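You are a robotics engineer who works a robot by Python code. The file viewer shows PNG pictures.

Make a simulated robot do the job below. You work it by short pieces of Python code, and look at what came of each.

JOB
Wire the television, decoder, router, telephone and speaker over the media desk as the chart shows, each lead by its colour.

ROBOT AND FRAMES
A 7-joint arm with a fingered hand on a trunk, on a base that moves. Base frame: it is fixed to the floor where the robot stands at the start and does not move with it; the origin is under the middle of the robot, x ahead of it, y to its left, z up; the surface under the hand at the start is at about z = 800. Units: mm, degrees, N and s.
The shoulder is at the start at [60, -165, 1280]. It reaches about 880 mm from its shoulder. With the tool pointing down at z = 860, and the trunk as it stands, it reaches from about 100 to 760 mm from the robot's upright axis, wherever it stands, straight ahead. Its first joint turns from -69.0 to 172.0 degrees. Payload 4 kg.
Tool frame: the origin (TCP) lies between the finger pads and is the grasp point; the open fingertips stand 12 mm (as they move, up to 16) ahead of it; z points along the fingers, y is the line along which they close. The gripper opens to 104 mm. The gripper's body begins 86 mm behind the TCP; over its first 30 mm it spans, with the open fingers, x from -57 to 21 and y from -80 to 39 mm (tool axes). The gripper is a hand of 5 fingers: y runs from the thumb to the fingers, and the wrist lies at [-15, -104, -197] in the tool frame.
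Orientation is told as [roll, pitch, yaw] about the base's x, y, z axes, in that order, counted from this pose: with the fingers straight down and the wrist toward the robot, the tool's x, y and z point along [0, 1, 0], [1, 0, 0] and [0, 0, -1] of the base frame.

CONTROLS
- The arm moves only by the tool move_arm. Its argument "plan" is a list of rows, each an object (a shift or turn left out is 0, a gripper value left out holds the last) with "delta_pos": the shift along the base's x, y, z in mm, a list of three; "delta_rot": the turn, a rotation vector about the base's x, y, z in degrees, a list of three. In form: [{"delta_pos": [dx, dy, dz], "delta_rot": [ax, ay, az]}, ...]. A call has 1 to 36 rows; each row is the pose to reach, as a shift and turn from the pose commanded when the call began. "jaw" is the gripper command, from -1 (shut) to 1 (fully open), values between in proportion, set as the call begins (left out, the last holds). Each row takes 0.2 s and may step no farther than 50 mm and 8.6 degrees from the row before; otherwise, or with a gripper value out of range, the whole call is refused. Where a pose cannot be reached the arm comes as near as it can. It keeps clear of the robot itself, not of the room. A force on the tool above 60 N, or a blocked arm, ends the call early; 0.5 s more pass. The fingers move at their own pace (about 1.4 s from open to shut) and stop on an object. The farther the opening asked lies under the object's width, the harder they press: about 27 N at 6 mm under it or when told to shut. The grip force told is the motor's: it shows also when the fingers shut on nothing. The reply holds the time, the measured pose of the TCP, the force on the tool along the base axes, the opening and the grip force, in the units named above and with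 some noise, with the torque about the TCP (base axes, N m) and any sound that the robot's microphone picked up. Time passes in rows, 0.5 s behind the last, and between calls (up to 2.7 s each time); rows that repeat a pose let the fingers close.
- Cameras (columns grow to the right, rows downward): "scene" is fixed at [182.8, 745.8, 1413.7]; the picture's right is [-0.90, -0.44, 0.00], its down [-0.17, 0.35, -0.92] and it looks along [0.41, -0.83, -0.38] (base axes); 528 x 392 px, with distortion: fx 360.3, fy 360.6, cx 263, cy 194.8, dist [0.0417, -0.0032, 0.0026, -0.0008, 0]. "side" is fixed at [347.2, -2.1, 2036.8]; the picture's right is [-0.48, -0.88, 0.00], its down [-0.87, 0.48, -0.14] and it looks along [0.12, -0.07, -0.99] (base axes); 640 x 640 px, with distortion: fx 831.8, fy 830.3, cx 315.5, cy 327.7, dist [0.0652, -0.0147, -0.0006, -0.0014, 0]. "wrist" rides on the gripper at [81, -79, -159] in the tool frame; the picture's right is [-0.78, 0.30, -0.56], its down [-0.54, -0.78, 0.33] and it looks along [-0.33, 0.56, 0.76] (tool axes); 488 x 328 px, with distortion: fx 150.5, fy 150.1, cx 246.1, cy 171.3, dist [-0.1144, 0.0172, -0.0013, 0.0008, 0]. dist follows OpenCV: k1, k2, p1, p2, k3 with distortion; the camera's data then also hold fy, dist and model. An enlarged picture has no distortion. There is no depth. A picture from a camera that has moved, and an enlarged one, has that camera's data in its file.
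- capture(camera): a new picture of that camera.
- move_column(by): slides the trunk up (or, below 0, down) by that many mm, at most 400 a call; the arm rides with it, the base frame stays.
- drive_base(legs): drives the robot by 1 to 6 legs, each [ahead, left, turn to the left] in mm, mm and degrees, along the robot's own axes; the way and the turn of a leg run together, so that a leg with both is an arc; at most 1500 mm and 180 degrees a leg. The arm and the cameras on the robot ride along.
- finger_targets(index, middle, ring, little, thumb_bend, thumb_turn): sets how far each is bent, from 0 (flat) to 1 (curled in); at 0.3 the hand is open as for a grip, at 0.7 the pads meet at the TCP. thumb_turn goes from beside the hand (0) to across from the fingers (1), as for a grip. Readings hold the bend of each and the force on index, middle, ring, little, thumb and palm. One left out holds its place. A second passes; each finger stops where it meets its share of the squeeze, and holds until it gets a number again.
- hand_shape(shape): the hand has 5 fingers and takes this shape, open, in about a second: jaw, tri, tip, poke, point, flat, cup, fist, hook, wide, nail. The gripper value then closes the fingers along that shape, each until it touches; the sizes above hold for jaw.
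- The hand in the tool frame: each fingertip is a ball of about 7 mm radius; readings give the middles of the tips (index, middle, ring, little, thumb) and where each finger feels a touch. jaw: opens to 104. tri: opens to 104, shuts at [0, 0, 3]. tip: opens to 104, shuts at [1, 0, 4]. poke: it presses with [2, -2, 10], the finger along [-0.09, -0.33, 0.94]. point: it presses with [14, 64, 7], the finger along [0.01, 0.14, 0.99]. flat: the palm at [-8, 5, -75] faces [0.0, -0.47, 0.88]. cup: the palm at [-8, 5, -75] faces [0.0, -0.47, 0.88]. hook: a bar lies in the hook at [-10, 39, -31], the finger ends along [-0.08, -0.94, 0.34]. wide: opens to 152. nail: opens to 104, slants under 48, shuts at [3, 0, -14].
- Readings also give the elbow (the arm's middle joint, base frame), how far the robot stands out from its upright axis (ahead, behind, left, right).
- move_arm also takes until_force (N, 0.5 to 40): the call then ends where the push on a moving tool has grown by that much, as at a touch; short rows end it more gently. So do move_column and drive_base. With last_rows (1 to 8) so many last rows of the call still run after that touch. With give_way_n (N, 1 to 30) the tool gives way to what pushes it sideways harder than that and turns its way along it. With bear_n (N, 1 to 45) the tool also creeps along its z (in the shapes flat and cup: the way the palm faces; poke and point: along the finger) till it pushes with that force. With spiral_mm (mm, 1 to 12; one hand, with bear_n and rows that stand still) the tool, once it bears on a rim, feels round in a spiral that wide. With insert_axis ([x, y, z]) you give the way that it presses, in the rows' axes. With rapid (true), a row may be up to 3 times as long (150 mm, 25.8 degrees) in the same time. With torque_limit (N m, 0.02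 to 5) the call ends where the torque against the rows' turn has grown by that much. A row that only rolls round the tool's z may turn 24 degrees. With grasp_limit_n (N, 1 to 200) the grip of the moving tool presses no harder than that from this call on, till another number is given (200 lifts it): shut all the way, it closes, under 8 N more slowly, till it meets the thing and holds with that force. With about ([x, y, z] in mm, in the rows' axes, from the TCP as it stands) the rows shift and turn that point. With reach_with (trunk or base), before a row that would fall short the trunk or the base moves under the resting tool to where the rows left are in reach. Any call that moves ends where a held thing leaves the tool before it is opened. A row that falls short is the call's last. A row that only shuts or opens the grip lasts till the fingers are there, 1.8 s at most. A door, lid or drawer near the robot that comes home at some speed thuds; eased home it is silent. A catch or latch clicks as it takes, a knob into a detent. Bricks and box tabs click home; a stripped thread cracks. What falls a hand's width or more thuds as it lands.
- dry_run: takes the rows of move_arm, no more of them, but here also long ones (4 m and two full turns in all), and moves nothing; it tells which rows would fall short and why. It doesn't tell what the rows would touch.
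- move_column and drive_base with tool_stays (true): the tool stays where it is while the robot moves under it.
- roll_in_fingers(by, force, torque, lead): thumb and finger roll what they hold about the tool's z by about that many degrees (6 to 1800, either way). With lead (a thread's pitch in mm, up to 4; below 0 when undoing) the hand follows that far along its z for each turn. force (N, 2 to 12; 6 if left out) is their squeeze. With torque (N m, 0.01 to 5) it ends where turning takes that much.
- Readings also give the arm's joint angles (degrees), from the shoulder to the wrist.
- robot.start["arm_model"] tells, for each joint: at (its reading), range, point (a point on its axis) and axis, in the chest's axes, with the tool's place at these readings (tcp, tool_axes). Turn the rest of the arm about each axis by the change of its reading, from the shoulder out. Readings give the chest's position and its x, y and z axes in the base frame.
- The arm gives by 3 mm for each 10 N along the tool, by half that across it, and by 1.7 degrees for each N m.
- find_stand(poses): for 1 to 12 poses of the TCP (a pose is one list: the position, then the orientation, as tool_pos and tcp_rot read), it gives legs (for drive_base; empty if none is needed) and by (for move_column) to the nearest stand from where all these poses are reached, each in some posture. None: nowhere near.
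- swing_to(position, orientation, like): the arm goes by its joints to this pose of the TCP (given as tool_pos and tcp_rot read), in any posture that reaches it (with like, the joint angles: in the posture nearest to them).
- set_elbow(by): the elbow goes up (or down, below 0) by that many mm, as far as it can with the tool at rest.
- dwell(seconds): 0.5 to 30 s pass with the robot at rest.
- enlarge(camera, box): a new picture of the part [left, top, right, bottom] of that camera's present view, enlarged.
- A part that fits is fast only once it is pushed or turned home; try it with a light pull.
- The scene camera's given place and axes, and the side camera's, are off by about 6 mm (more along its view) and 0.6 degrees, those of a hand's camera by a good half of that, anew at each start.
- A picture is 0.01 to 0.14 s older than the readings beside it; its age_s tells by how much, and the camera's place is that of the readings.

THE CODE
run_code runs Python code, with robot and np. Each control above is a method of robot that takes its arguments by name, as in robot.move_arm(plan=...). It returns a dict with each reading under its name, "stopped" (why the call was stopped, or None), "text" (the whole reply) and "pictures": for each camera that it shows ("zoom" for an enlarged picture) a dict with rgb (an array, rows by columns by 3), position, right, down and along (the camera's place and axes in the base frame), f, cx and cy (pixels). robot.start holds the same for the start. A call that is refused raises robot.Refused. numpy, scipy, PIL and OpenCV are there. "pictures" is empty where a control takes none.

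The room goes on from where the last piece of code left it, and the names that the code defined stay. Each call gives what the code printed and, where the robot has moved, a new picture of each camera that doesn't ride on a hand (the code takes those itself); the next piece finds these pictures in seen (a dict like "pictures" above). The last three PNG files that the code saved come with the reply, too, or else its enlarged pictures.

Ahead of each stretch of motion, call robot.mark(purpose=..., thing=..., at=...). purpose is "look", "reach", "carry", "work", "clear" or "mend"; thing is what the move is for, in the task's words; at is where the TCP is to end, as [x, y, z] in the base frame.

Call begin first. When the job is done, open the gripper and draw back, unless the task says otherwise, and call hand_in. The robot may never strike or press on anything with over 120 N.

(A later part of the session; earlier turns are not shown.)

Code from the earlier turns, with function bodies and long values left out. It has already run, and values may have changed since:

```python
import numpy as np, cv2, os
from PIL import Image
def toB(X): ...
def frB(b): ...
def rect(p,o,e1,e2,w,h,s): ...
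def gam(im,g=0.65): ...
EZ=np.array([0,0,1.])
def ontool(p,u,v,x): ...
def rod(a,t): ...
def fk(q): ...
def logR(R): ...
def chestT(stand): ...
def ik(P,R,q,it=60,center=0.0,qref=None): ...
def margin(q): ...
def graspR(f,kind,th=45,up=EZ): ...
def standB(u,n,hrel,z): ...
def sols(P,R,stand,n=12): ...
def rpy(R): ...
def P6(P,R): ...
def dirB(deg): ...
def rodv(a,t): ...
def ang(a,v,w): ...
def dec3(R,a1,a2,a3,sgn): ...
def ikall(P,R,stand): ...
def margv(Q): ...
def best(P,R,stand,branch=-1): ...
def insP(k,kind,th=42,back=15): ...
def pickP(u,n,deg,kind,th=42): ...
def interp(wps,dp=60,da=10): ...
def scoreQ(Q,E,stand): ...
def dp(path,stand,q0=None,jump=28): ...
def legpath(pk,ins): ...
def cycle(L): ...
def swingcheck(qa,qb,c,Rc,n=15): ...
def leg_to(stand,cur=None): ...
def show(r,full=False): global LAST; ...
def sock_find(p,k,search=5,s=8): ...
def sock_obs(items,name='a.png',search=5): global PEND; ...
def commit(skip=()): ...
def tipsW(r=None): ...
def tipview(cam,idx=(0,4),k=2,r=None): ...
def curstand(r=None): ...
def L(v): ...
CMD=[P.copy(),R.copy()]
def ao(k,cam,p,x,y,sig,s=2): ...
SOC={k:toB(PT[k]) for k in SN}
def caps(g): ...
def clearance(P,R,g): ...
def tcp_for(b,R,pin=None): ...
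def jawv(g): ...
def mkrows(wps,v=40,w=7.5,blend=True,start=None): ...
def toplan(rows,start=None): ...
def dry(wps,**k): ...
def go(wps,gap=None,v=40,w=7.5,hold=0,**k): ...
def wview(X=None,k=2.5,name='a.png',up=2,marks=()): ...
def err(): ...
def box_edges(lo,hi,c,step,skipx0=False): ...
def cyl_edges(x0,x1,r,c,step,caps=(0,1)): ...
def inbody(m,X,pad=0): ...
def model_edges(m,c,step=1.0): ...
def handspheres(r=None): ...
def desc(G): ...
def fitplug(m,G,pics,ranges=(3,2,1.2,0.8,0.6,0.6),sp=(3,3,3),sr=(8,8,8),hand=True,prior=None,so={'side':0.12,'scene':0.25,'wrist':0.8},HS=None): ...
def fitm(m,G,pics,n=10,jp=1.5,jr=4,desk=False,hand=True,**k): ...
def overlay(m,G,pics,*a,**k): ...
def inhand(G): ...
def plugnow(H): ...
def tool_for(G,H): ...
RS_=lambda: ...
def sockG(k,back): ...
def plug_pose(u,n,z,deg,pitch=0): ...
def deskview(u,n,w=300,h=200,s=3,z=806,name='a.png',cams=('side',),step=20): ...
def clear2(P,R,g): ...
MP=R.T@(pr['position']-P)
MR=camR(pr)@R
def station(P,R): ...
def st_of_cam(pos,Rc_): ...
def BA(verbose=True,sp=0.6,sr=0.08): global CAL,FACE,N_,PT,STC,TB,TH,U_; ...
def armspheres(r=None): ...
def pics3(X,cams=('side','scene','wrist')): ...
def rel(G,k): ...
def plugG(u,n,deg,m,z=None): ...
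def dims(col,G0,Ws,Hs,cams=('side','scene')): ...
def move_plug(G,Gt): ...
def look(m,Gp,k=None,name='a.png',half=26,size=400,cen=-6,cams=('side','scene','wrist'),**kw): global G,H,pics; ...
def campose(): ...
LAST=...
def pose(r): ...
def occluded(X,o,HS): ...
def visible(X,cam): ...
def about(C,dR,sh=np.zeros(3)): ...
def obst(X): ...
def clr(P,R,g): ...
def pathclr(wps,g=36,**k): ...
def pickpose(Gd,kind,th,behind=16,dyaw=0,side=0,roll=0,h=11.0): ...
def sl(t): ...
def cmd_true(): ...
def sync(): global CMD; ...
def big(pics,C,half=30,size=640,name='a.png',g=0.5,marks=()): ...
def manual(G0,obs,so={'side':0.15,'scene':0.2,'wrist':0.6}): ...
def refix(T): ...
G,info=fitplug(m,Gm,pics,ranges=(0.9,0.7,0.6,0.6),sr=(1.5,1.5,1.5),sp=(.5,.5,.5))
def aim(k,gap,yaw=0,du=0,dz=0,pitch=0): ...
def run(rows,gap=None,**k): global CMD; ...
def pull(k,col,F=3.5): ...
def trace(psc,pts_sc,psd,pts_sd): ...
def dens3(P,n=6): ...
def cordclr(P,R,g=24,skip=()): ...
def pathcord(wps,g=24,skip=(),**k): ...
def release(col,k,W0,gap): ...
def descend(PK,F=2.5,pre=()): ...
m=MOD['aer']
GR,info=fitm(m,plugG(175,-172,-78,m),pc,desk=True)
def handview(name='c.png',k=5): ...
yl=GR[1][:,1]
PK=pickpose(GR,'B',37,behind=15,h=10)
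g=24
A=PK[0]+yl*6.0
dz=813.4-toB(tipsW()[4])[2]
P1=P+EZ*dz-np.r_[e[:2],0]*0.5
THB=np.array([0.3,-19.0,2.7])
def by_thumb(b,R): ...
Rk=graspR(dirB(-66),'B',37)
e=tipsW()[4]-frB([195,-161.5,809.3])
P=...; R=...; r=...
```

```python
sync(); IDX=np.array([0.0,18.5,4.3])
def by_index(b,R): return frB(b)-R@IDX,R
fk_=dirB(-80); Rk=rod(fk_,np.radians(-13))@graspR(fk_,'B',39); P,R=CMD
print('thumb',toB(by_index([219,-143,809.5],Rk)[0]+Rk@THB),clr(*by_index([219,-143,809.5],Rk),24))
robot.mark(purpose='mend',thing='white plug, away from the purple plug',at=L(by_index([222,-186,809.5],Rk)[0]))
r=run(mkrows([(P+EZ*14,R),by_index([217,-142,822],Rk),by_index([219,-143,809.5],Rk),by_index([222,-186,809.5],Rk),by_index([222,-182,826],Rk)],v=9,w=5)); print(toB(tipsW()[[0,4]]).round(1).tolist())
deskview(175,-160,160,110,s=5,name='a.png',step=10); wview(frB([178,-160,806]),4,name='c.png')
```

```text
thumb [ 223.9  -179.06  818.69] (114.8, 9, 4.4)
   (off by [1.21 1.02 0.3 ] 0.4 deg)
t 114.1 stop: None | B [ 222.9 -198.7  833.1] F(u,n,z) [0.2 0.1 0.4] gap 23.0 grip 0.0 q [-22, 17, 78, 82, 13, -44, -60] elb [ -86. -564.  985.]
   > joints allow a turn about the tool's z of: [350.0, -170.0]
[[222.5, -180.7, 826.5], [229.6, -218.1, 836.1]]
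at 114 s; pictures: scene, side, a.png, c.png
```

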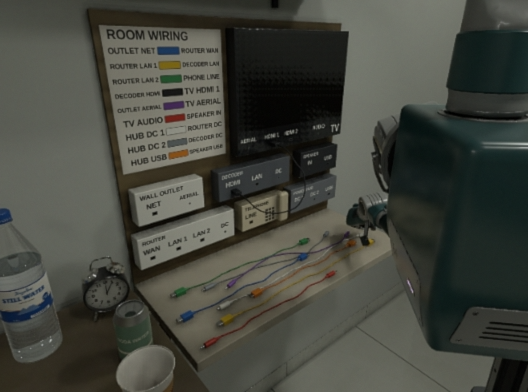

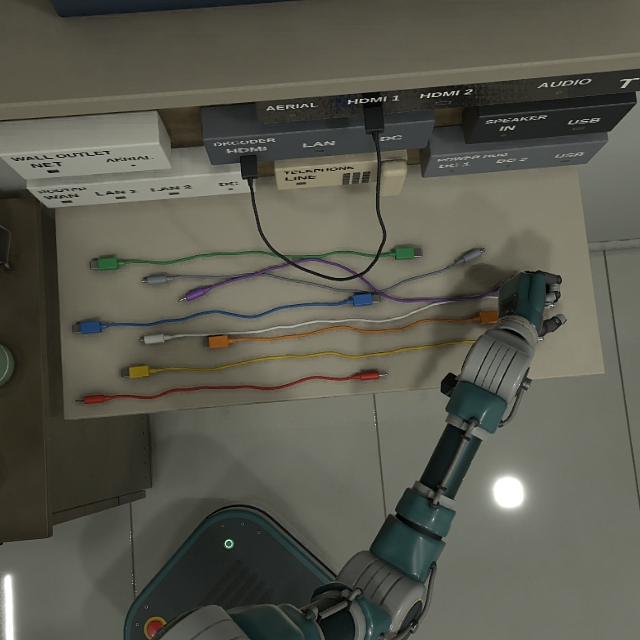

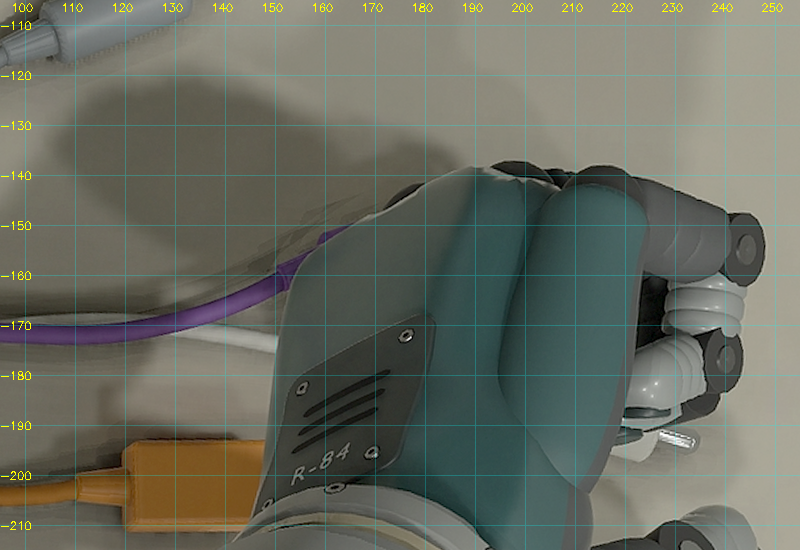

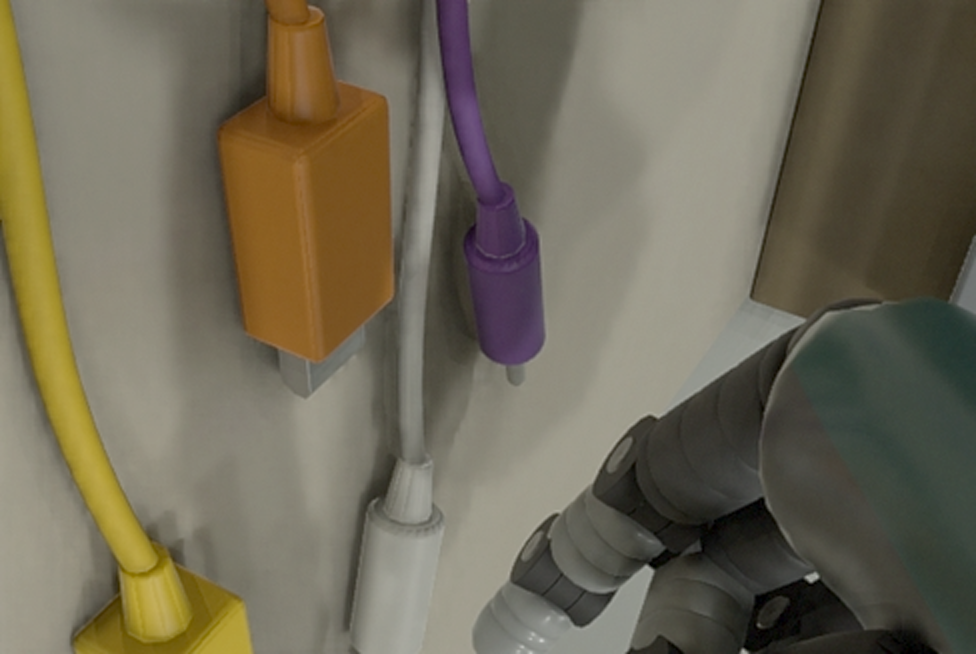

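```python
pc=pics3(frB([174,-152,806]),('wrist',)); GR,info=fitm(m,plugG(174,-152,-68,m),pc,desk=True,n=16,jp=3); print(desc(GR),info)
PK=pickpose(GR,'B',37,behind=16,h=8,roll=-1.5,side=1.0)
robot.mark(purpose='mend',thing='purple plug that slipped',at=L(PK[0]))
r=go([(PK[0]+EZ*19,PK[1])],gap=20,v=14,w=5)
pc=pics3(GR[0]-GR[1][:,0]*10); GR,info=fitm(m,GR,pc,desk=True); print(desc(GR),info); overlay(m,GR,pc,half=40,marks=list(tipsW()[[0,4]]))
print('tips in plug frame',(tipsW()[[0,4]]-GR[0])@GR[1])
```

```text
centre [ 172.5 -153.6  805.9] front [ 186.  -149.9  805.9] dir -74.8 pitch -0.1 roll -0.0 {'sd': array([1.4 , 1.11, 0.29, 0.7 , 0.54, 0.88]), 'inl': 73.5, 'n': 114, 'off': [[-0.4, -0.2]], 'next': [73.4, 73.4, 73.4]}
   (off by [1.02 1.83 1.01] 0.1 deg)
t 116.0 stop: None | B [ 168.7 -152.1  830.7] F(u,n,z) [-0.  -0.4 -0.5] gap 19.4 grip 0.0 q [-20, 13, 74, 84, 19, -29, -60] elb [-110. -575.  971.]
   > joints allow a turn about the tool's z of: [360.0, -210.0]
centre [ 173.2 -152.9  806.1] front [ 186.5 -148.6  805.8] dir -72.1 pitch -1.1 roll 0.0 {'sd': array([0.23, 0.14, 0.25, 0.7 , 0.39, 0.33]), 'inl': 149.1, 'n': 283, 'off': [[0.0, 0.0], [0.1, 0.0], [-0.6, -0.9]], 'next': [148.9, 147.7, 132.1]}
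tips in plug frame [[-14.35  18.36  22.42]
 [-17.04 -15.96  22.47]]
at 116 s; pictures: scene, side, a.png
```

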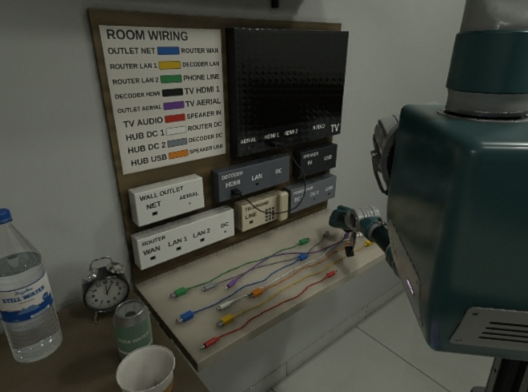

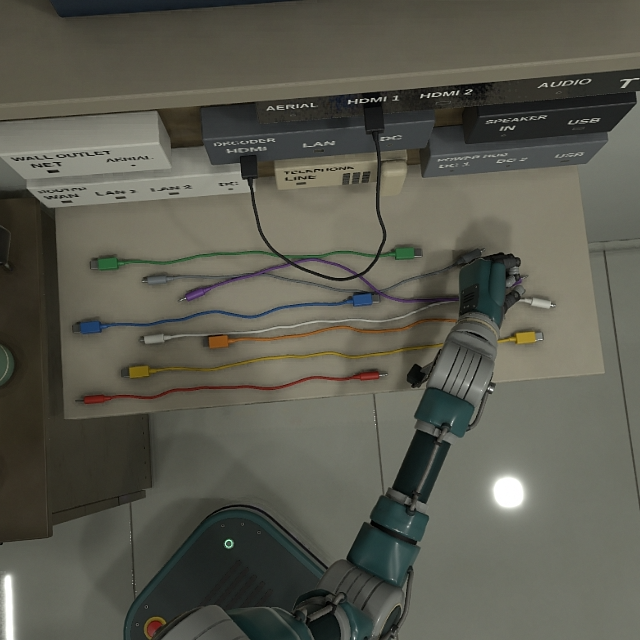

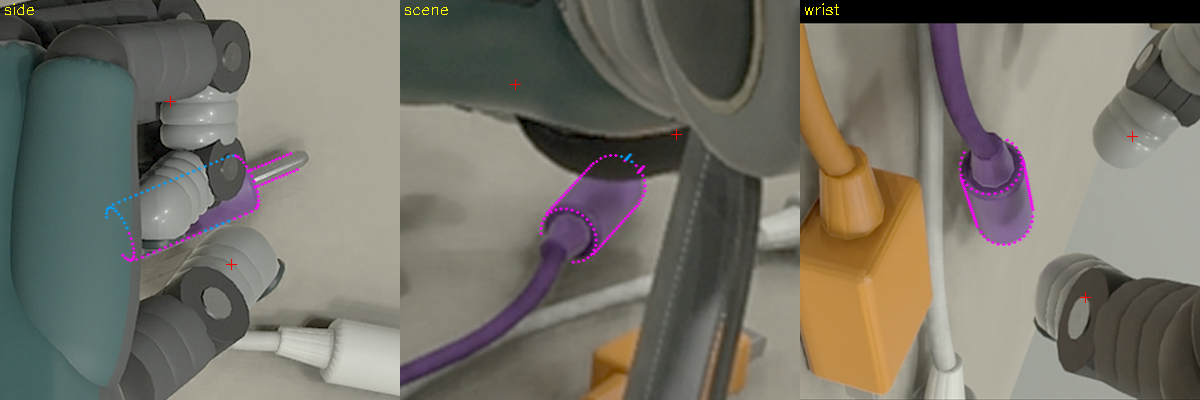

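```python
def offs(G):
    T=(tipsW()[[0,4]]-G[0])@G[1]; d=T[1,1:]-T[0,1:]; nrm=np.array([d[1],-d[0]])/np.linalg.norm(d); nrm*=np.sign(nrm[1]); return 'tips %s | pinch line above axis %.2f'%(T.round(1).tolist(),T[0,1:]@nrm)
PK=pickpose(GR,'B',37,behind=16,h=7.5,roll=-1.5,side=0.7)
r=descend(PK,F=3); print(offs(GR))
r=run([tuple(CMD)]*3,gap=0,grasp_limit_n=7); print(r['finger forces'],r['fingertips'][0],r['fingertips'][4]); print(offs(GR))
P,R=CMD; r=run([(P-EZ*1.0*i,R) for i in range(1,6)],until_force=4); print(r['finger forces'],r['fingertips'][0],r['fingertips'][4]); print(offs(GR))
P,R=CMD; r=run([(P+EZ*3*i,R) for i in range(1,4)]); print(r['finger forces'],r['fingertips'][0],r['fingertips'][4])
Gp=(GR[0]+EZ*(toB(pose(r)[0])[2]-810),GR[1])
look(m,Gp,None,half=24,cen=-10,sr=(0.1,6,6),sp=(1.5,2,2),n=14); print(offs(G))
wv0=wview(tipsW()[[0,4]].mean(0),6,name='c.png')
```

```text
(off by [-1.17  1.44 -1.69] 0.2 deg)
t 117.0 stop: None | B [ 166.8 -153.2  812. ] F(u,n,z) [ 0.4 -0.2  0.2] gap 19.4 grip 0.0 q [-24, 14, 71, 81, 24, -24, -62] elb [ -95. -583.  979.]
   > joints allow a turn about the tool's z of: [330.0, -210.0]
   (resynced, off by 6.3 mm 0.2 deg)
t 119.0 stop: stopped in row 8: the force on the tool changed by as much as was asked; the commanded pose now lies on the row's line, as far along as the tool got | B [ 168.5 -152.   809.4] F(u,n,z) [0.2 1.4 1.9] gap 19.1 grip 12.1 q [-23, 14, 71, 80, 24, -23, -62] elb [ -95. -582.  978.]
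   > touch: [[1.8, 7.0, 4.2], -, -, -, [1.2, -5.4, 2.2]]
   > joints allow a turn about the tool's z of: [330.0, -210.0]
   > stopped in row 8: the force on the tool changed by as much as was asked; the commanded pose now lies on the row's line, as far along as the tool got
[7.9, 0.0, 0.0, 0.0, 7.2, 0.0] [[166.3, -141.4, 807.3], [172.5, -161.7, 808.6]]
tips [[-17.1, 13.0, 1.2], [-17.4, -8.2, 2.5]] | pinch line above axis 1.96
   (off by [-1.92  2.64 -1.  ] 0.2 deg)
t 120.1 stop: None | B [ 166.1 -152.   808.4] F(u,n,z) [-0.1  0.6  2. ] gap 13.5 grip 6.9 q [-23, 14, 71, 80, 24, -23, -62] elb [ -96. -583.  980.]
   > mean force: [0.56, 0.35, 2.07]
   > touch: [[2.3, 9.3, 7.9], -, -, -, [0.8, -6.2, 3.5]]
   > joints allow a turn about the tool's z of: [330.0, -210.0]
[4.3, 0.1, 0.1, 0.0, 2.3, 0.1] [1.4, 11.3, 3.5] [0.2, -11.7, 1.8]
tips [[-18.6, 14.4, -0.7], [-19.2, -8.6, 0.7]] | pinch line above axis 0.18
   (resynced, off by 5.1 mm 0.2 deg)
t 121.5 stop: stopped in row 5: the force on the tool changed by as much as was asked; the commanded pose now lies on the row's line, as far along as the tool got | B [ 167.7 -152.3  809. ] F(u,n,z) [-2.   0.6  2.8] gap 11.9 grip 6.9 q [-24, 14, 70, 80, 24, -23, -62] elb [ -94. -585.  983.]
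   > touch: [[1.7, 7.6, 5.1], -, -, -, [1.4, -5.6, 2.9]]
   > joints allow a turn about the tool's z of: [330.0, -210.0]
   > stopped in row 5: the force on the tool changed by as much as was asked; the commanded pose now lies on the row's line, as far along as the tool got
[6.6, 0.0, 0.1, 0.0, 4.3, 0.1] [1.2, 10.2, 4.4] [-0.8, -11.1, 2.1]
tips [[-16.2, 12.5, -0.4], [-16.9, -8.9, 1.9]] | pinch line above axis 0.96
   (off by [ 0.65  2.02 -1.4 ] 0.2 deg)
t 122.5 stop: None | B [ 168.6 -152.6  816.6] F(u,n,z) [0.5 0.4 0.6] gap 11.2 grip 2.9 q [-24, 14, 71, 82, 24, -24, -61] elb [ -91. -585.  981.]
   > touch: [[2.5, 5.8, 4.0], -, -, -, [1.6, -6.2, 3.2]]
   > joints allow a turn about the tool's z of: [330.0, -210.0]
[2.0, 0.1, 0.0, 0.1, 2.1, 0.0] [1.2, 10.2, 4.4] [-0.6, -11.8, 3.4]
centre [ 174.9 -151.4  812.9] front [ 188.2 -146.9  812.7] dir -71.1 pitch -0.7 roll 0.0 {'sd': array([0.27, 0.17, 0.51, 0.1 , 0.67, 0.66]), 'inl': 97.3, 'n': 155, 'off': [[0.0, -0.0], [0.0, 0.0], [-0.0, 0.2]], 'next': [71.7, 71.4, 66.3]}
tips [[-17.4, 11.2, 0.3], [-17.5, -10.9, 1.8]] | pinch line above axis 1.06
at 123 s; pictures: scene, side, a.png, c.png
```

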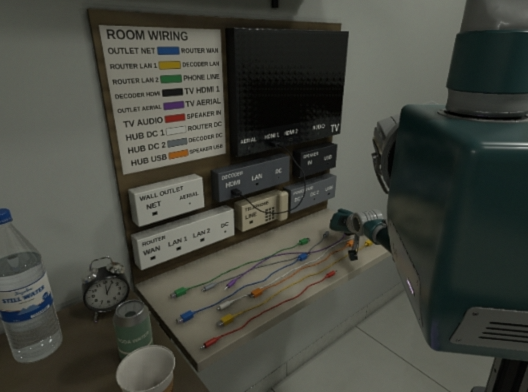

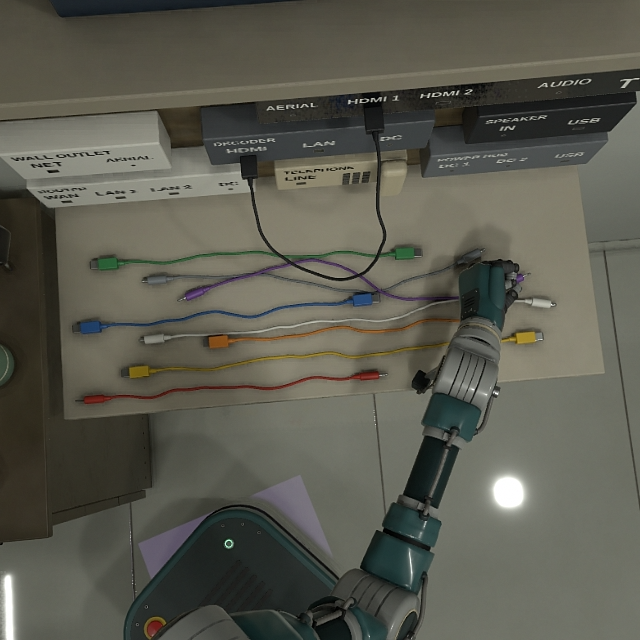

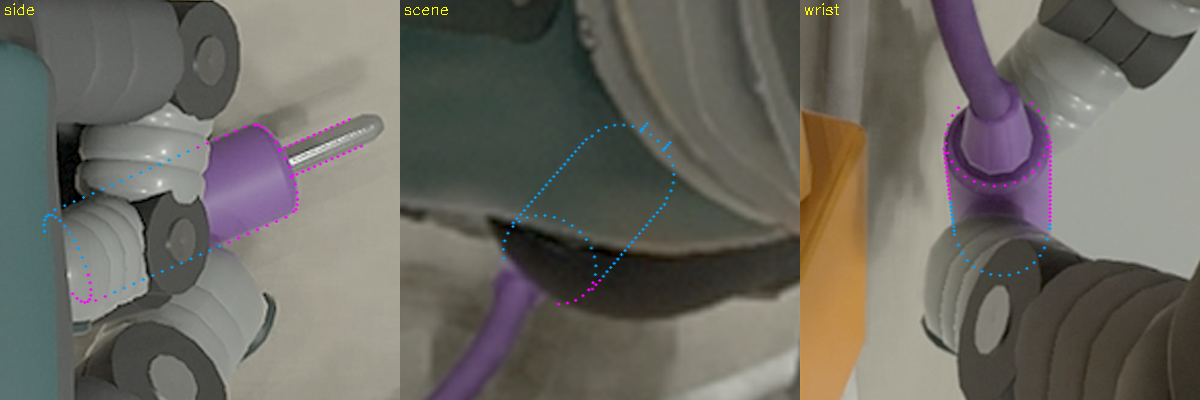

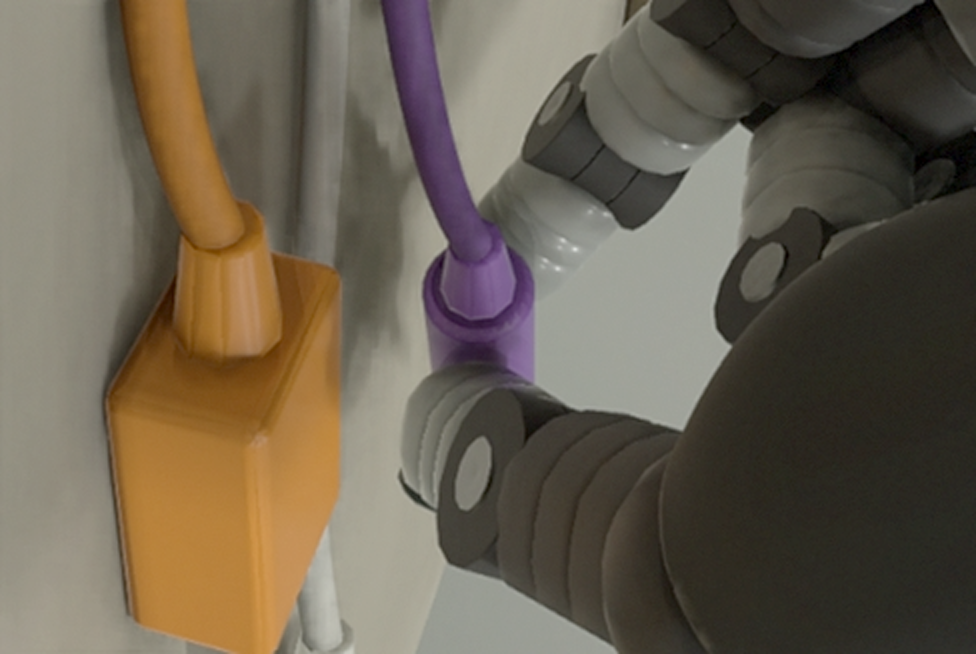

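```python
H=inhand(G); Hb=H
r=run([tuple(CMD)]*6,gap=0,grasp_limit_n=10); print(r['finger forces'],r['fingertips'][0],r['fingertips'][4],r['bend'])
look(m,plugnow(H),None,half=24,cen=-10,sr=(0.1,4,4),sp=(1.5,2,2),n=14,cams=('side','wrist')); print(offs(G)); print(H[0]-Hb[0],np.degrees(logR(Hb[1].T@H[1])))
wv1=wview(tipsW()[[0,4]].mean(0),6,name='c.png')
```

```text
(off by [ 0.44  2.26 -1.4 ] 0.2 deg)
t 123.8 stop: None | B [ 168.4 -152.4  816.6] F(u,n,z) [-0.1 -0.   0.1] gap 10.5 grip 4.4 q [-24, 14, 71, 82, 24, -24, -61] elb [ -91. -585.  981.]
   > mean force: [-0.16, 0.1, -0.12]
   > touch: [[2.0, 5.3, 3.9], -, -, -, [0.8, -5.5, 3.2]]
   > joints allow a turn about the tool's z of: [330.0, -210.0]
[3.9, 0.1, 0.0, 0.1, 3.9, 0.0] [1.2, 10.2, 4.4] [-0.1, -11.1, 1.8] [0.67, 0.99, 1.0, 1.0, 0.66, 1.0]
centre [ 174.7 -150.7  812.9] front [ 188.  -146.2  812.7] dir -71.3 pitch -0.5 roll 0.0 {'sd': array([0.27, 0.17, 0.58, 0.1 , 0.83, 0.61]), 'inl': 96.1, 'n': 139, 'off': [[-0.0, -0.0], [-0.0, 0.1]], 'next': [95.7, 95.7, 95.5]}
tips [[-17.6, 10.7, 0.4], [-19.2, -10.7, 2.4]] | pinch line above axis 1.39
[-0.07  0.46  0.16] [-0.   -0.13 -0.15]
at 124 s; pictures: scene, side, a.png, c.png
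```

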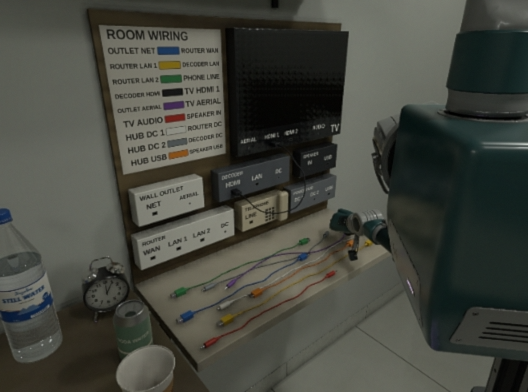

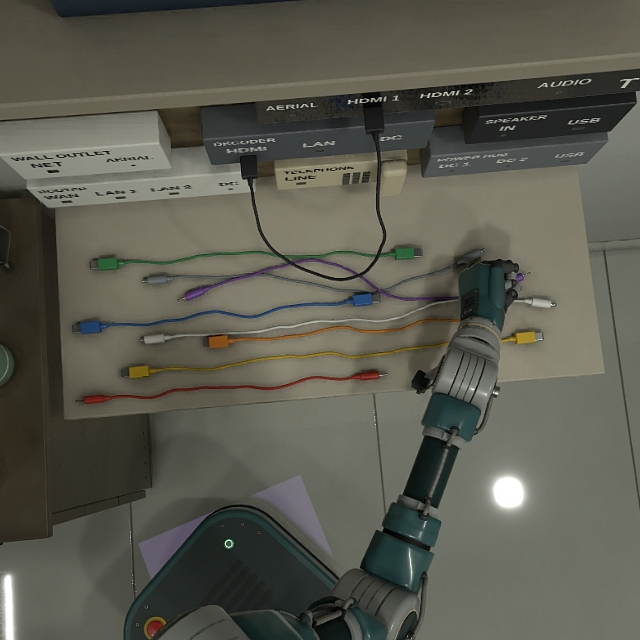

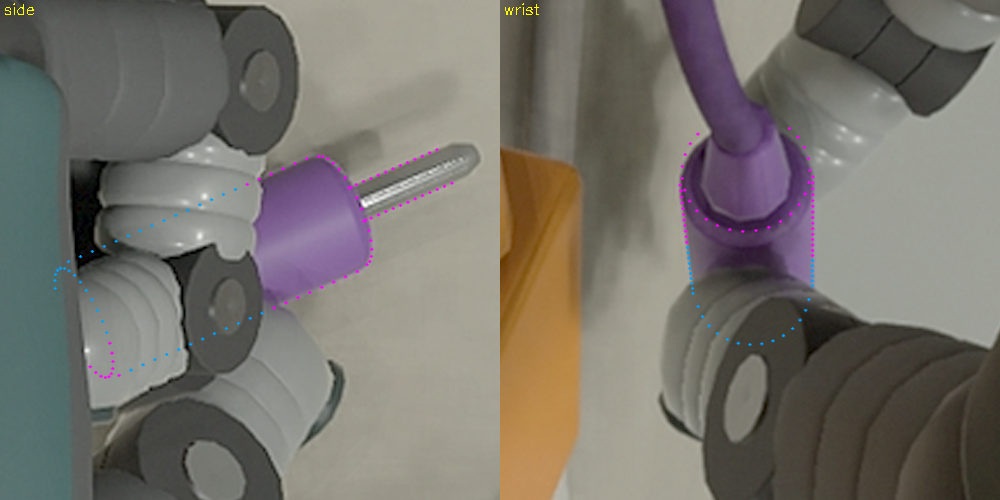

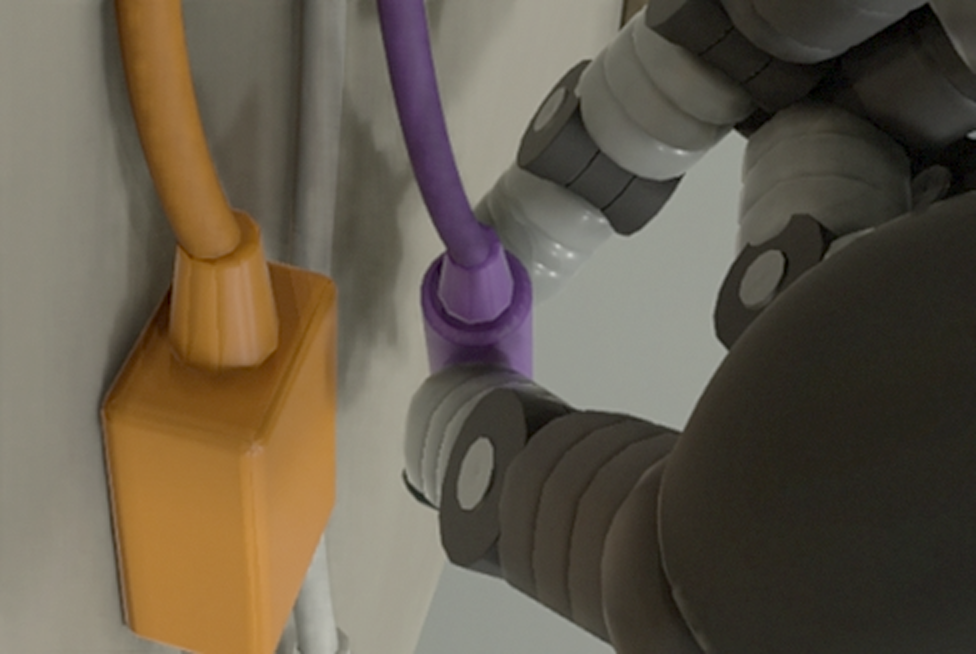

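```python
sync(); Hb=H
W1=[tool_for(plug_pose(165,-165,850,-66),H)]
W2=[tool_for(plug_pose(130,-180,930,-58),H),tool_for(plug_pose(40,-192,1030,-42),H),tool_for(plug_pose(-65,-170,1112,-18),H),tool_for(plug_pose(-125,-95,1138,-3),H),tool_for(sockG('TAER',36),H)]
ok=dry(W1+W2+[tool_for(sockG('TAER',-8),H)]); print(pathcord(W1+W2,10))
robot.mark(purpose='carry',thing='purple lead to TV AERIAL',at=L(tool_for(sockG('TAER',0),H)[0]))
r=go(W1,gap=0,grasp_limit_n=15,v=8); print(r['finger forces'],r['fingertips'][0],r['fingertips'][4])
look(m,plugnow(H),None,half=24,cen=-10,sr=(0.1,4,4),sp=(1.5,2,2),n=14,cams=('side','wrist')); print(offs(G)); print(H[0]-Hb[0],np.degrees(logR(Hb[1].T@H[1])))
wv1=wview(tipsW()[[0,4]].mean(0),6,name='c.png')
```

```text
17 rows: every row is in reach
{'black': [147, 134, 114, 96, 82, 69, 57, 47, 39, 40, 52, 55, 62, 61, 56, 55]}
   (off by [ 1.07 -1.25  1.22] 0.4 deg)
t 125.7 stop: None | B [ 147.1 -174.2  854.9] F(u,n,z) [-0.2  0.7  0.6] gap 10.1 grip 6.4 q [-32, 11, 70, 93, 29, -28, -61] elb [ -80. -629.  997.]
   > touch: [[0.9, 5.1, 4.0], -, -, -, [1.6, -6.2, 3.4]]
   > joints allow a turn about the tool's z of: [360.0, -230.0]
[5.9, 0.0, 0.0, 0.1, 6.0, 0.1] [1.4, 10.2, 3.8] [-0.1, -11.1, 1.8]
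centre [ 153.2 -171.4  850.3] front [ 166.1 -165.9  850.4] dir -66.9 pitch 0.7 roll -0.1 {'sd': array([0.26, 0.17, 0.57, 0.1 , 0.78, 0.64]), 'inl': 103.1, 'n': 141, 'off': [[-0.0, -0.0], [-0.1, 0.1]], 'next': [103.0, 102.9, 102.9]}
tips [[-18.5, 10.0, 1.6], [-19.2, -11.3, 3.4]] | pinch line above axis 2.43
[0.45 0.44 0.57] [-0.   -0.98 -0.6 ]
at 126 s; pictures: scene, side, a.png, c.png
```

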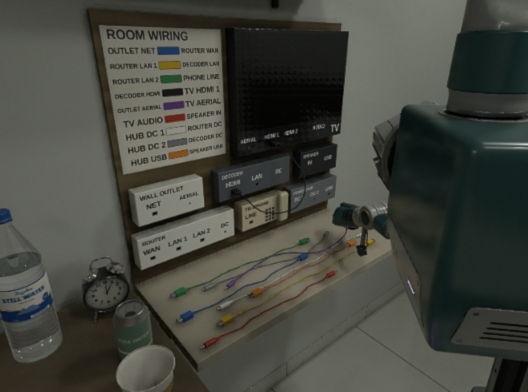

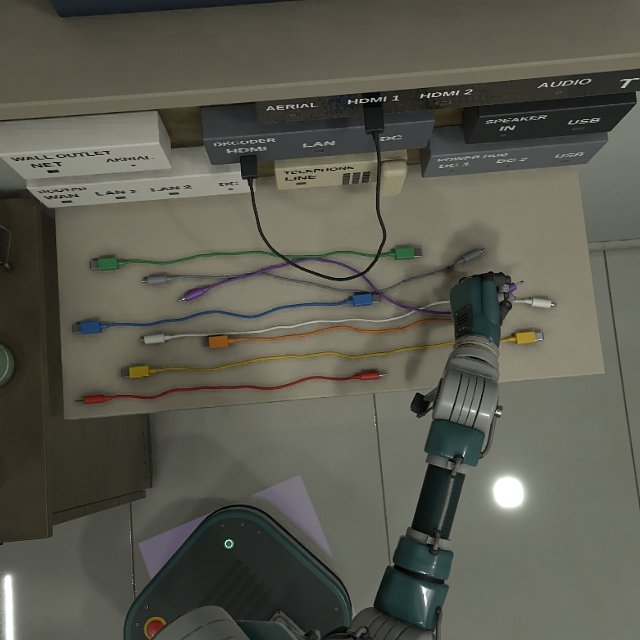

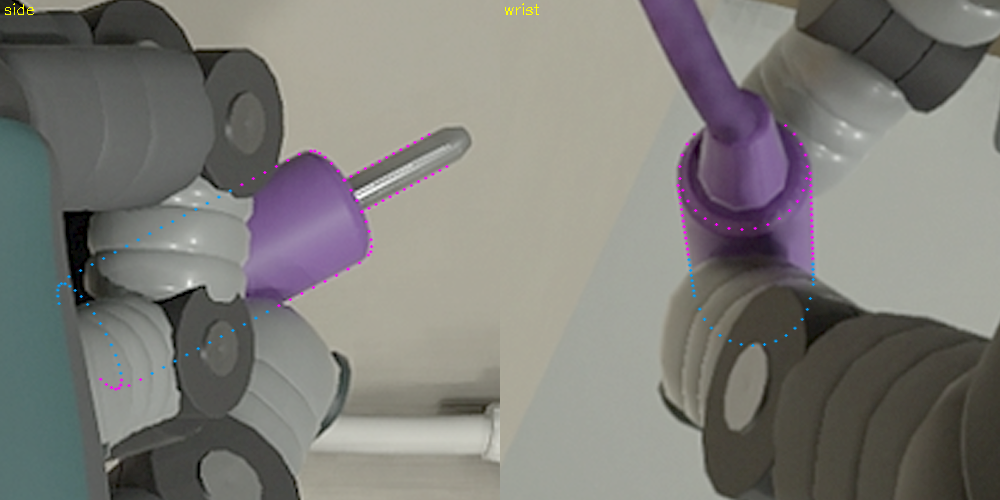

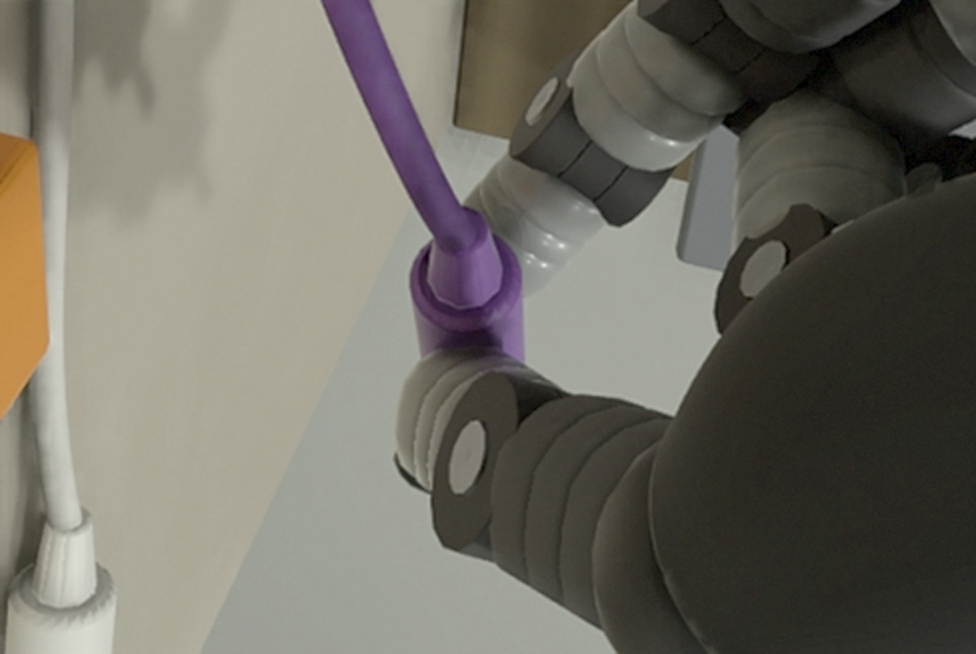

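```python
def normw(p,Xt=np.array([0.5,0,3.5]),s=10,half=30):
    """wrist picture resampled round a fixed tool-frame point, s px per mm"""
    c=MR@(Xt-MP); c=CAL['wrist'][1].T@(c-CAL['wrist'][0]); k=s*c[2]/p['f']; u0=p['cx']+p['f']*c[0]/c[2]; v0=p['cy']+p['f']*c[1]/c[2]
    return cv2.warpAffine(p['rgb'],np.array([[k,0,half*s-u0*k],[0,k,half*s-v0*k]]),(2*half*s,2*half*s),flags=cv2.INTER_CUBIC)
A,B=normw(wv0),normw(wv1)
def shift(A,B,x,y,h=28):
    a=A[y-h:y+h,x-h:x+h]; b=B[y-h-25:y+h+25,x-h-25:x+h+25]; r_=cv2.matchTemplate(b,a,cv2.TM_CCOEFF_NORMED); j=np.unravel_index(r_.argmax(),r_.shape); return (j[1]-25)/10,(j[0]-25)/10,round(float(r_.max()),2)
Image.fromarray(np.hstack([gam(A),gam(B)])).save('a.png')
for nm,(x,y) in {'plug rear':(290,270),'thumb disc':(285,440),'index dip':(370,70),'index tip':(345,215),'middle dip':(540,240)}.items(): print(nm,shift(A,B,x,y))
```

```text
plug rear (np.float64(0.0), np.float64(-0.1), 0.95)
thumb disc (np.float64(0.7), np.float64(-0.7), 1.0)
index dip (np.float64(-0.1), np.float64(0.8), 0.87)
index tip (np.float64(-0.1), np.float64(0.7), 0.98)
middle dip (np.float64(1.0), np.float64(1.9), 0.95)
at 126 s; pictures: a.png
```

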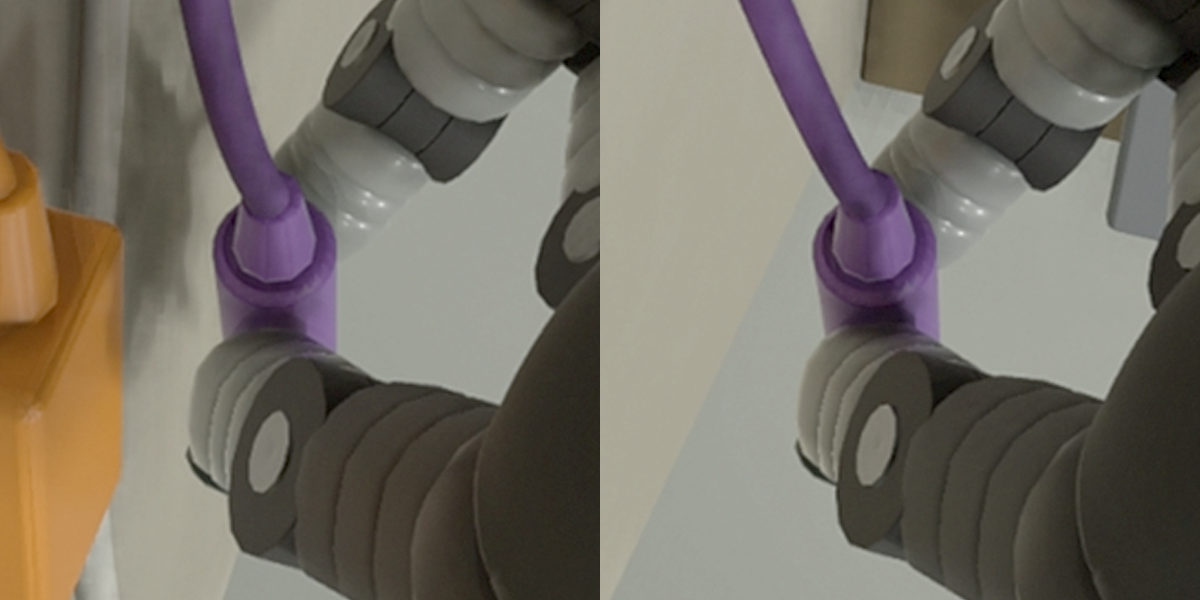

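```python
Hb=H
r=go(W2,v=34,w=7); print(r['finger forces'],r['fingertips'][0],r['fingertips'][4])
if not r['stopped']:
    look(m,plugnow(H),'TAER',half=28,cen=-4,sr=(0.1,5,4),sp=(1.5,2,2),n=14); print(offs(G)); print(H[0]-Hb[0],np.degrees(logR(Hb[1].T@H[1])))
    wv2=wview(tipsW()[[0,4]].mean(0),6,name='x.png'); os.remove('x.png'); C_=normw(wv2)
    for nm,(x,y) in {'plug rear':(290,270),'thumb disc':(290,435),'index tip':(345,222)}.items(): print(nm,shift(B,C_,x,y))
```

```text
(off by [0.33 0.71 1.64] 0.2 deg)
t 129.5 stop: None | B [-133.8  -55.8 1140. ] F(u,n,z) [-0.1  0.5 -0.3] gap 8.1 grip 6.5 q [-41, 46, 75, 109, 90, -64, -91] elb [  32. -486. 1109.]
   > touch: [[2.7, 6.5, 4.0], -, -, -, [1.3, -5.6, 4.6]]
   > joints allow a turn about the tool's z of: [360.0, -140.0]
[6.0, 0.0, 0.0, 0.1, 6.1, 0.0] [1.1, 10.5, 4.2] [0.3, -10.9, 3.0]
tip du 0.95 dn -22.92 dz 0.52 | yaw 0.4 pitch 3.9 roll -0.2 {'sd': array([0.24, 0.16, 0.46, 0.1 , 0.88, 0.6 ]), 'inl': 98.3, 'n': 174, 'off': [[-0.0, 0.0], [-0.0, -0.1], [-0.5, 0.1]], 'next': [98.1, 93.5, 73.7]}
tips [[-16.8, 11.8, 3.8], [-17.6, -9.6, 4.6]] | pinch line above axis 4.23
[ 1.54 -1.18  0.15] [ 0.   -2.89  0.98]
plug rear (np.float64(0.2), np.float64(-2.5), 0.56)
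thumb disc (np.float64(0.2), np.float64(-0.9), 0.99)
index tip (np.float64(-1.9), np.float64(-1.1), 0.86)
at 130 s; pictures: scene, side, a.png
```

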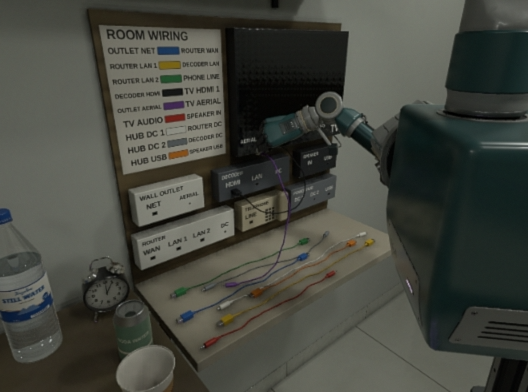

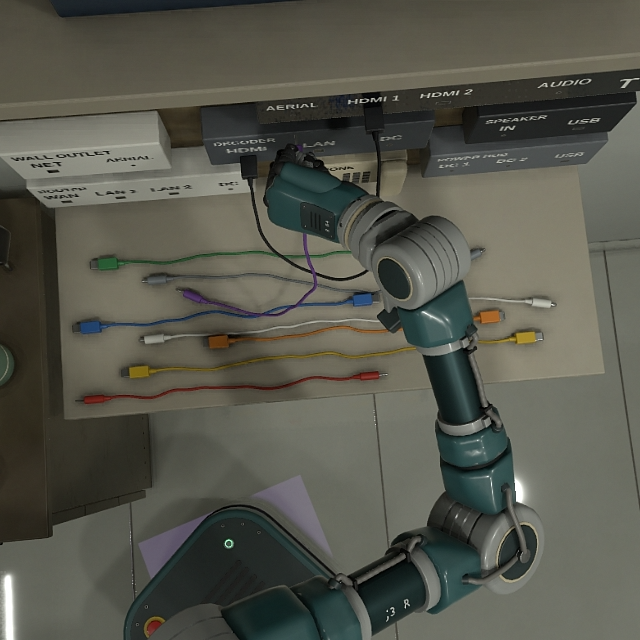

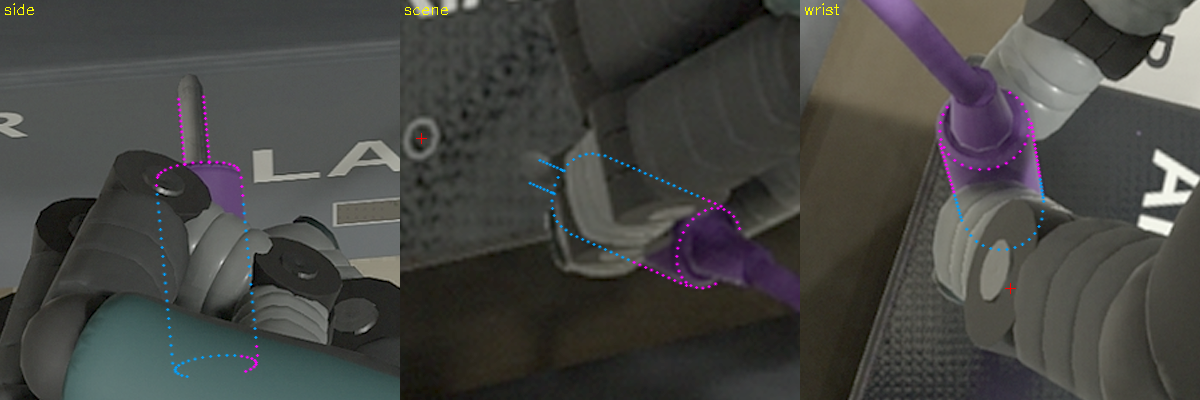

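```python
Hb=H
look(m,plugnow(H),'TAER',half=28,cen=-4,sr=(0.1,4,3),sp=(1.5,2,2),n=6,name='b.png'); print(offs(G))
d=toB(G[0]+G[1][:,0]*m['l'])-SOC['TAER']
if abs(d[0])<3 and abs(d[2])<3.5 and -26<d[1]<-20:
    P1,R1=move_plug(G,aim('TAER',2.5,dz=0.3,pitch=1.5)); P0=CMD[0]
    robot.mark(purpose='work',thing='purple plug into TV AERIAL',at=L(P1+N_*15))
    rows=[(P1-N_*9,R1),(P1-N_*2,R1),(P1+N_*1.5,R1),(P1+N_*4.5,R1),(P1+N_*7.5,R1)]
    r=run(rows,gap=0,grasp_limit_n=8); print(r['finger forces'],r['fingertips'][0],r['fingertips'][4])
    look(m,plugnow(H),'TAER',half=28,cen=-4,sr=(0.1,5,4),sp=(2.5,2,2),n=10); print(offs(G))
```

```text
tip du 1.36 dn -22.96 dz 0.45 | yaw -0.1 pitch 4.5 roll -0.2 {'sd': array([0.23, 0.16, 0.47, 0.1 , 0.91, 0.59]), 'inl': 99.4, 'n': 174, 'off': [[-0.0, 0.0], [-0.0, -0.0], [-0.1, 0.1]], 'next': [99.1, 98.6, 80.2]}
tips [[-16.8, 11.9, 4.2], [-17.4, -9.5, 5.0]] | pinch line above axis 4.61
   (off by [ 0.95 -1.05  2.17] 0.4 deg)
t 131.8 stop: None | B [-134.5  -29.3 1142.1] F(u,n,z) [-0.8 -3.   0.5] gap 8.4 grip 4.8 q [-40, 52, 73, 102, 91, -64, -89] elb [  29. -453. 1129.]
   > touch: [[2.1, 5.6, 3.6], -, -, -, [1.3, -5.0, 3.8]]
   > joints allow a turn about the tool's z of: [360.0, -140.0]
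[3.5, 0.0, 0.0, 0.0, 3.4, 0.0] [1.0, 11.1, 4.2] [0.3, -10.9, 3.0]
tip du -0.21 dn 2.83 dz 0.73 | yaw -1.7 pitch -2.4 roll 0.1 {'sd': array([0.59, 0.17, 0.4 , 0.1 , 0.7 , 0.73]), 'inl': 82.0, 'n': 134, 'off': [[-0.0, 0.0], [-0.0, 0.1], [0.4, 0.1]], 'next': [81.9, 81.8, 46.5]}
tips [[-16.8, 10.8, 2.3], [-17.0, -11.2, 3.0]] | pinch line above axis 2.68
at 132 s; pictures: scene, side, b.png, a.png
```

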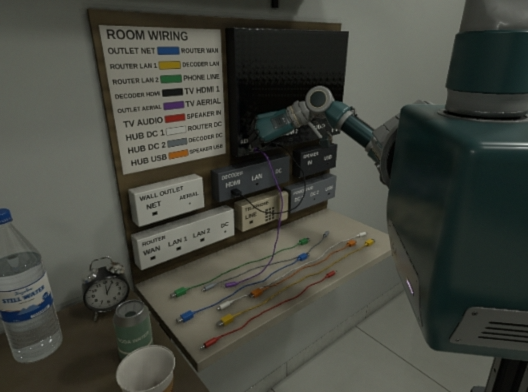

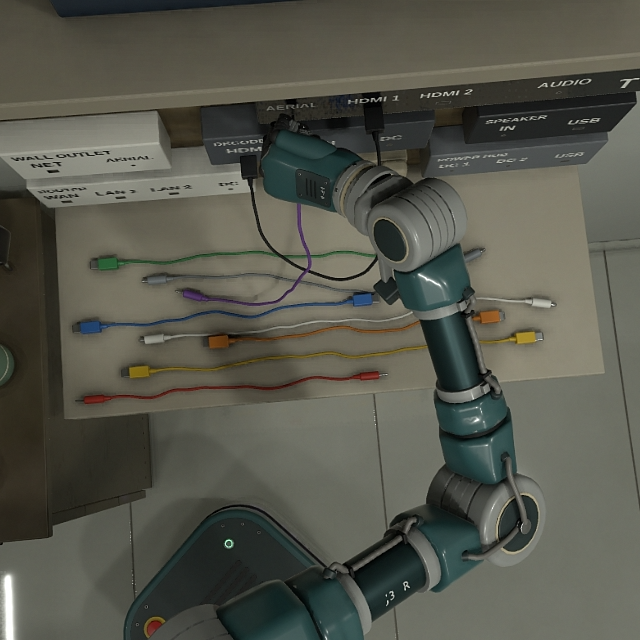

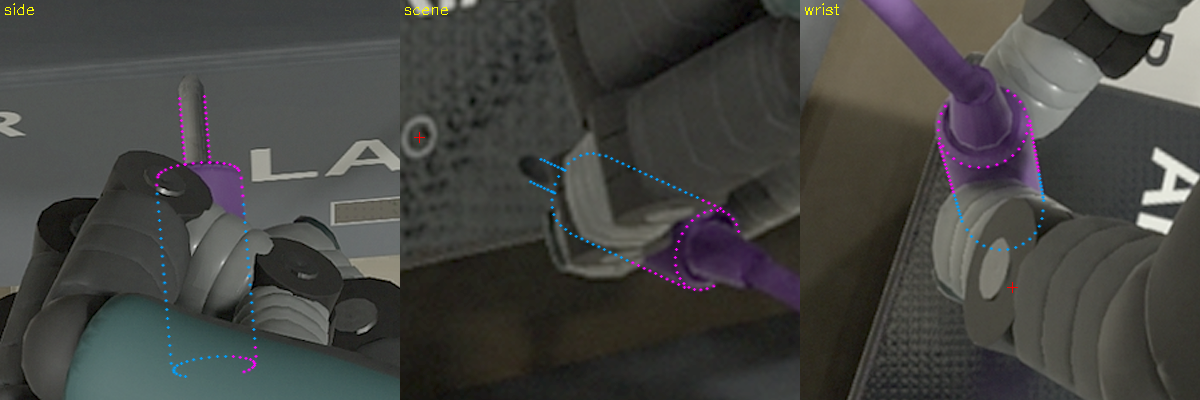

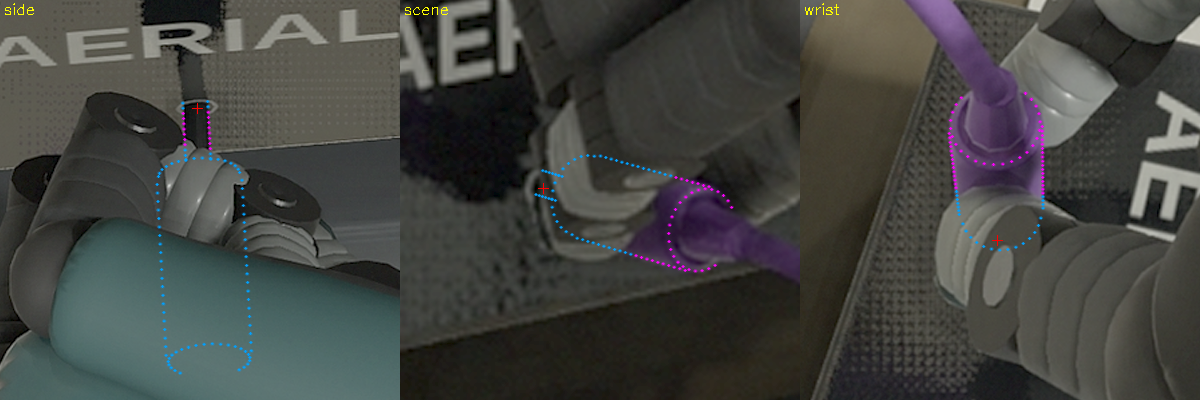

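```python
import inspect
print(LAST['text'])
print(toB(CMD[0]).round(1))
look(m,G,'TAER','a.png',sr=(0.1,4,3)); print(offs(G))
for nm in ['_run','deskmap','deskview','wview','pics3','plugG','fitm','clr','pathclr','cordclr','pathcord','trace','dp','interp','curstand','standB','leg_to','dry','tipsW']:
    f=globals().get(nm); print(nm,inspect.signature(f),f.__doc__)
```

```text
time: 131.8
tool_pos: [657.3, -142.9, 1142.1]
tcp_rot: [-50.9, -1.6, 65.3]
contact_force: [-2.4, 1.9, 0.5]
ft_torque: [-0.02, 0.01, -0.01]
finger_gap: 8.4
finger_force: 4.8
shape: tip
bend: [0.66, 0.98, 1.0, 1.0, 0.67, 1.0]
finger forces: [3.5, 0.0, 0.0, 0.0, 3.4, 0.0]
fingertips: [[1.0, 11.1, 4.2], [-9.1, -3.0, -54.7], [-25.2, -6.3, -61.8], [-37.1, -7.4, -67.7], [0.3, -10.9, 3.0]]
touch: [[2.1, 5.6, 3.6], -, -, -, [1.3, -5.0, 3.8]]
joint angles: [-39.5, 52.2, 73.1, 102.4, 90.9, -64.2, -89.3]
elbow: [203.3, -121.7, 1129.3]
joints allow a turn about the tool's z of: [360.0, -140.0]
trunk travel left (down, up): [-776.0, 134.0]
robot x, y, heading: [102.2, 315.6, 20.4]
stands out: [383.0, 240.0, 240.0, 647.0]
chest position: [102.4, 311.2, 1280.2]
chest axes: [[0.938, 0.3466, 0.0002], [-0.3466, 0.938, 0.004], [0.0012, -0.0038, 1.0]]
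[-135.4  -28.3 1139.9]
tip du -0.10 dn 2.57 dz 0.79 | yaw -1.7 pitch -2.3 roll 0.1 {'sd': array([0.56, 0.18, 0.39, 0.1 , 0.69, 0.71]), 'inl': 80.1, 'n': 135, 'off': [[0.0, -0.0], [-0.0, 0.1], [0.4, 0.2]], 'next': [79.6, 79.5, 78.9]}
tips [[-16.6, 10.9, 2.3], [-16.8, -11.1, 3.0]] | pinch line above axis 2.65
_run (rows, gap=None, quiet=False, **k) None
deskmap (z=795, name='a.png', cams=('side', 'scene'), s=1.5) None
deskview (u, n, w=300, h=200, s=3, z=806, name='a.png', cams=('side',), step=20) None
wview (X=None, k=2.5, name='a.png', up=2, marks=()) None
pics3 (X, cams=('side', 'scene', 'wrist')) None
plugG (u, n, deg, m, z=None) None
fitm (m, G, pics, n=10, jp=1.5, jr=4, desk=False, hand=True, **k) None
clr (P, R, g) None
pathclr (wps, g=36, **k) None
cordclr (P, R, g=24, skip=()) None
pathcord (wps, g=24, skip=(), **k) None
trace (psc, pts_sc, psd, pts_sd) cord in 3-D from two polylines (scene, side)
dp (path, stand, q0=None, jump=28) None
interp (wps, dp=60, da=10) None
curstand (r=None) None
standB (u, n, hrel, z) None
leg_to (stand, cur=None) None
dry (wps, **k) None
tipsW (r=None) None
at 132 s; pictures: a.png
```

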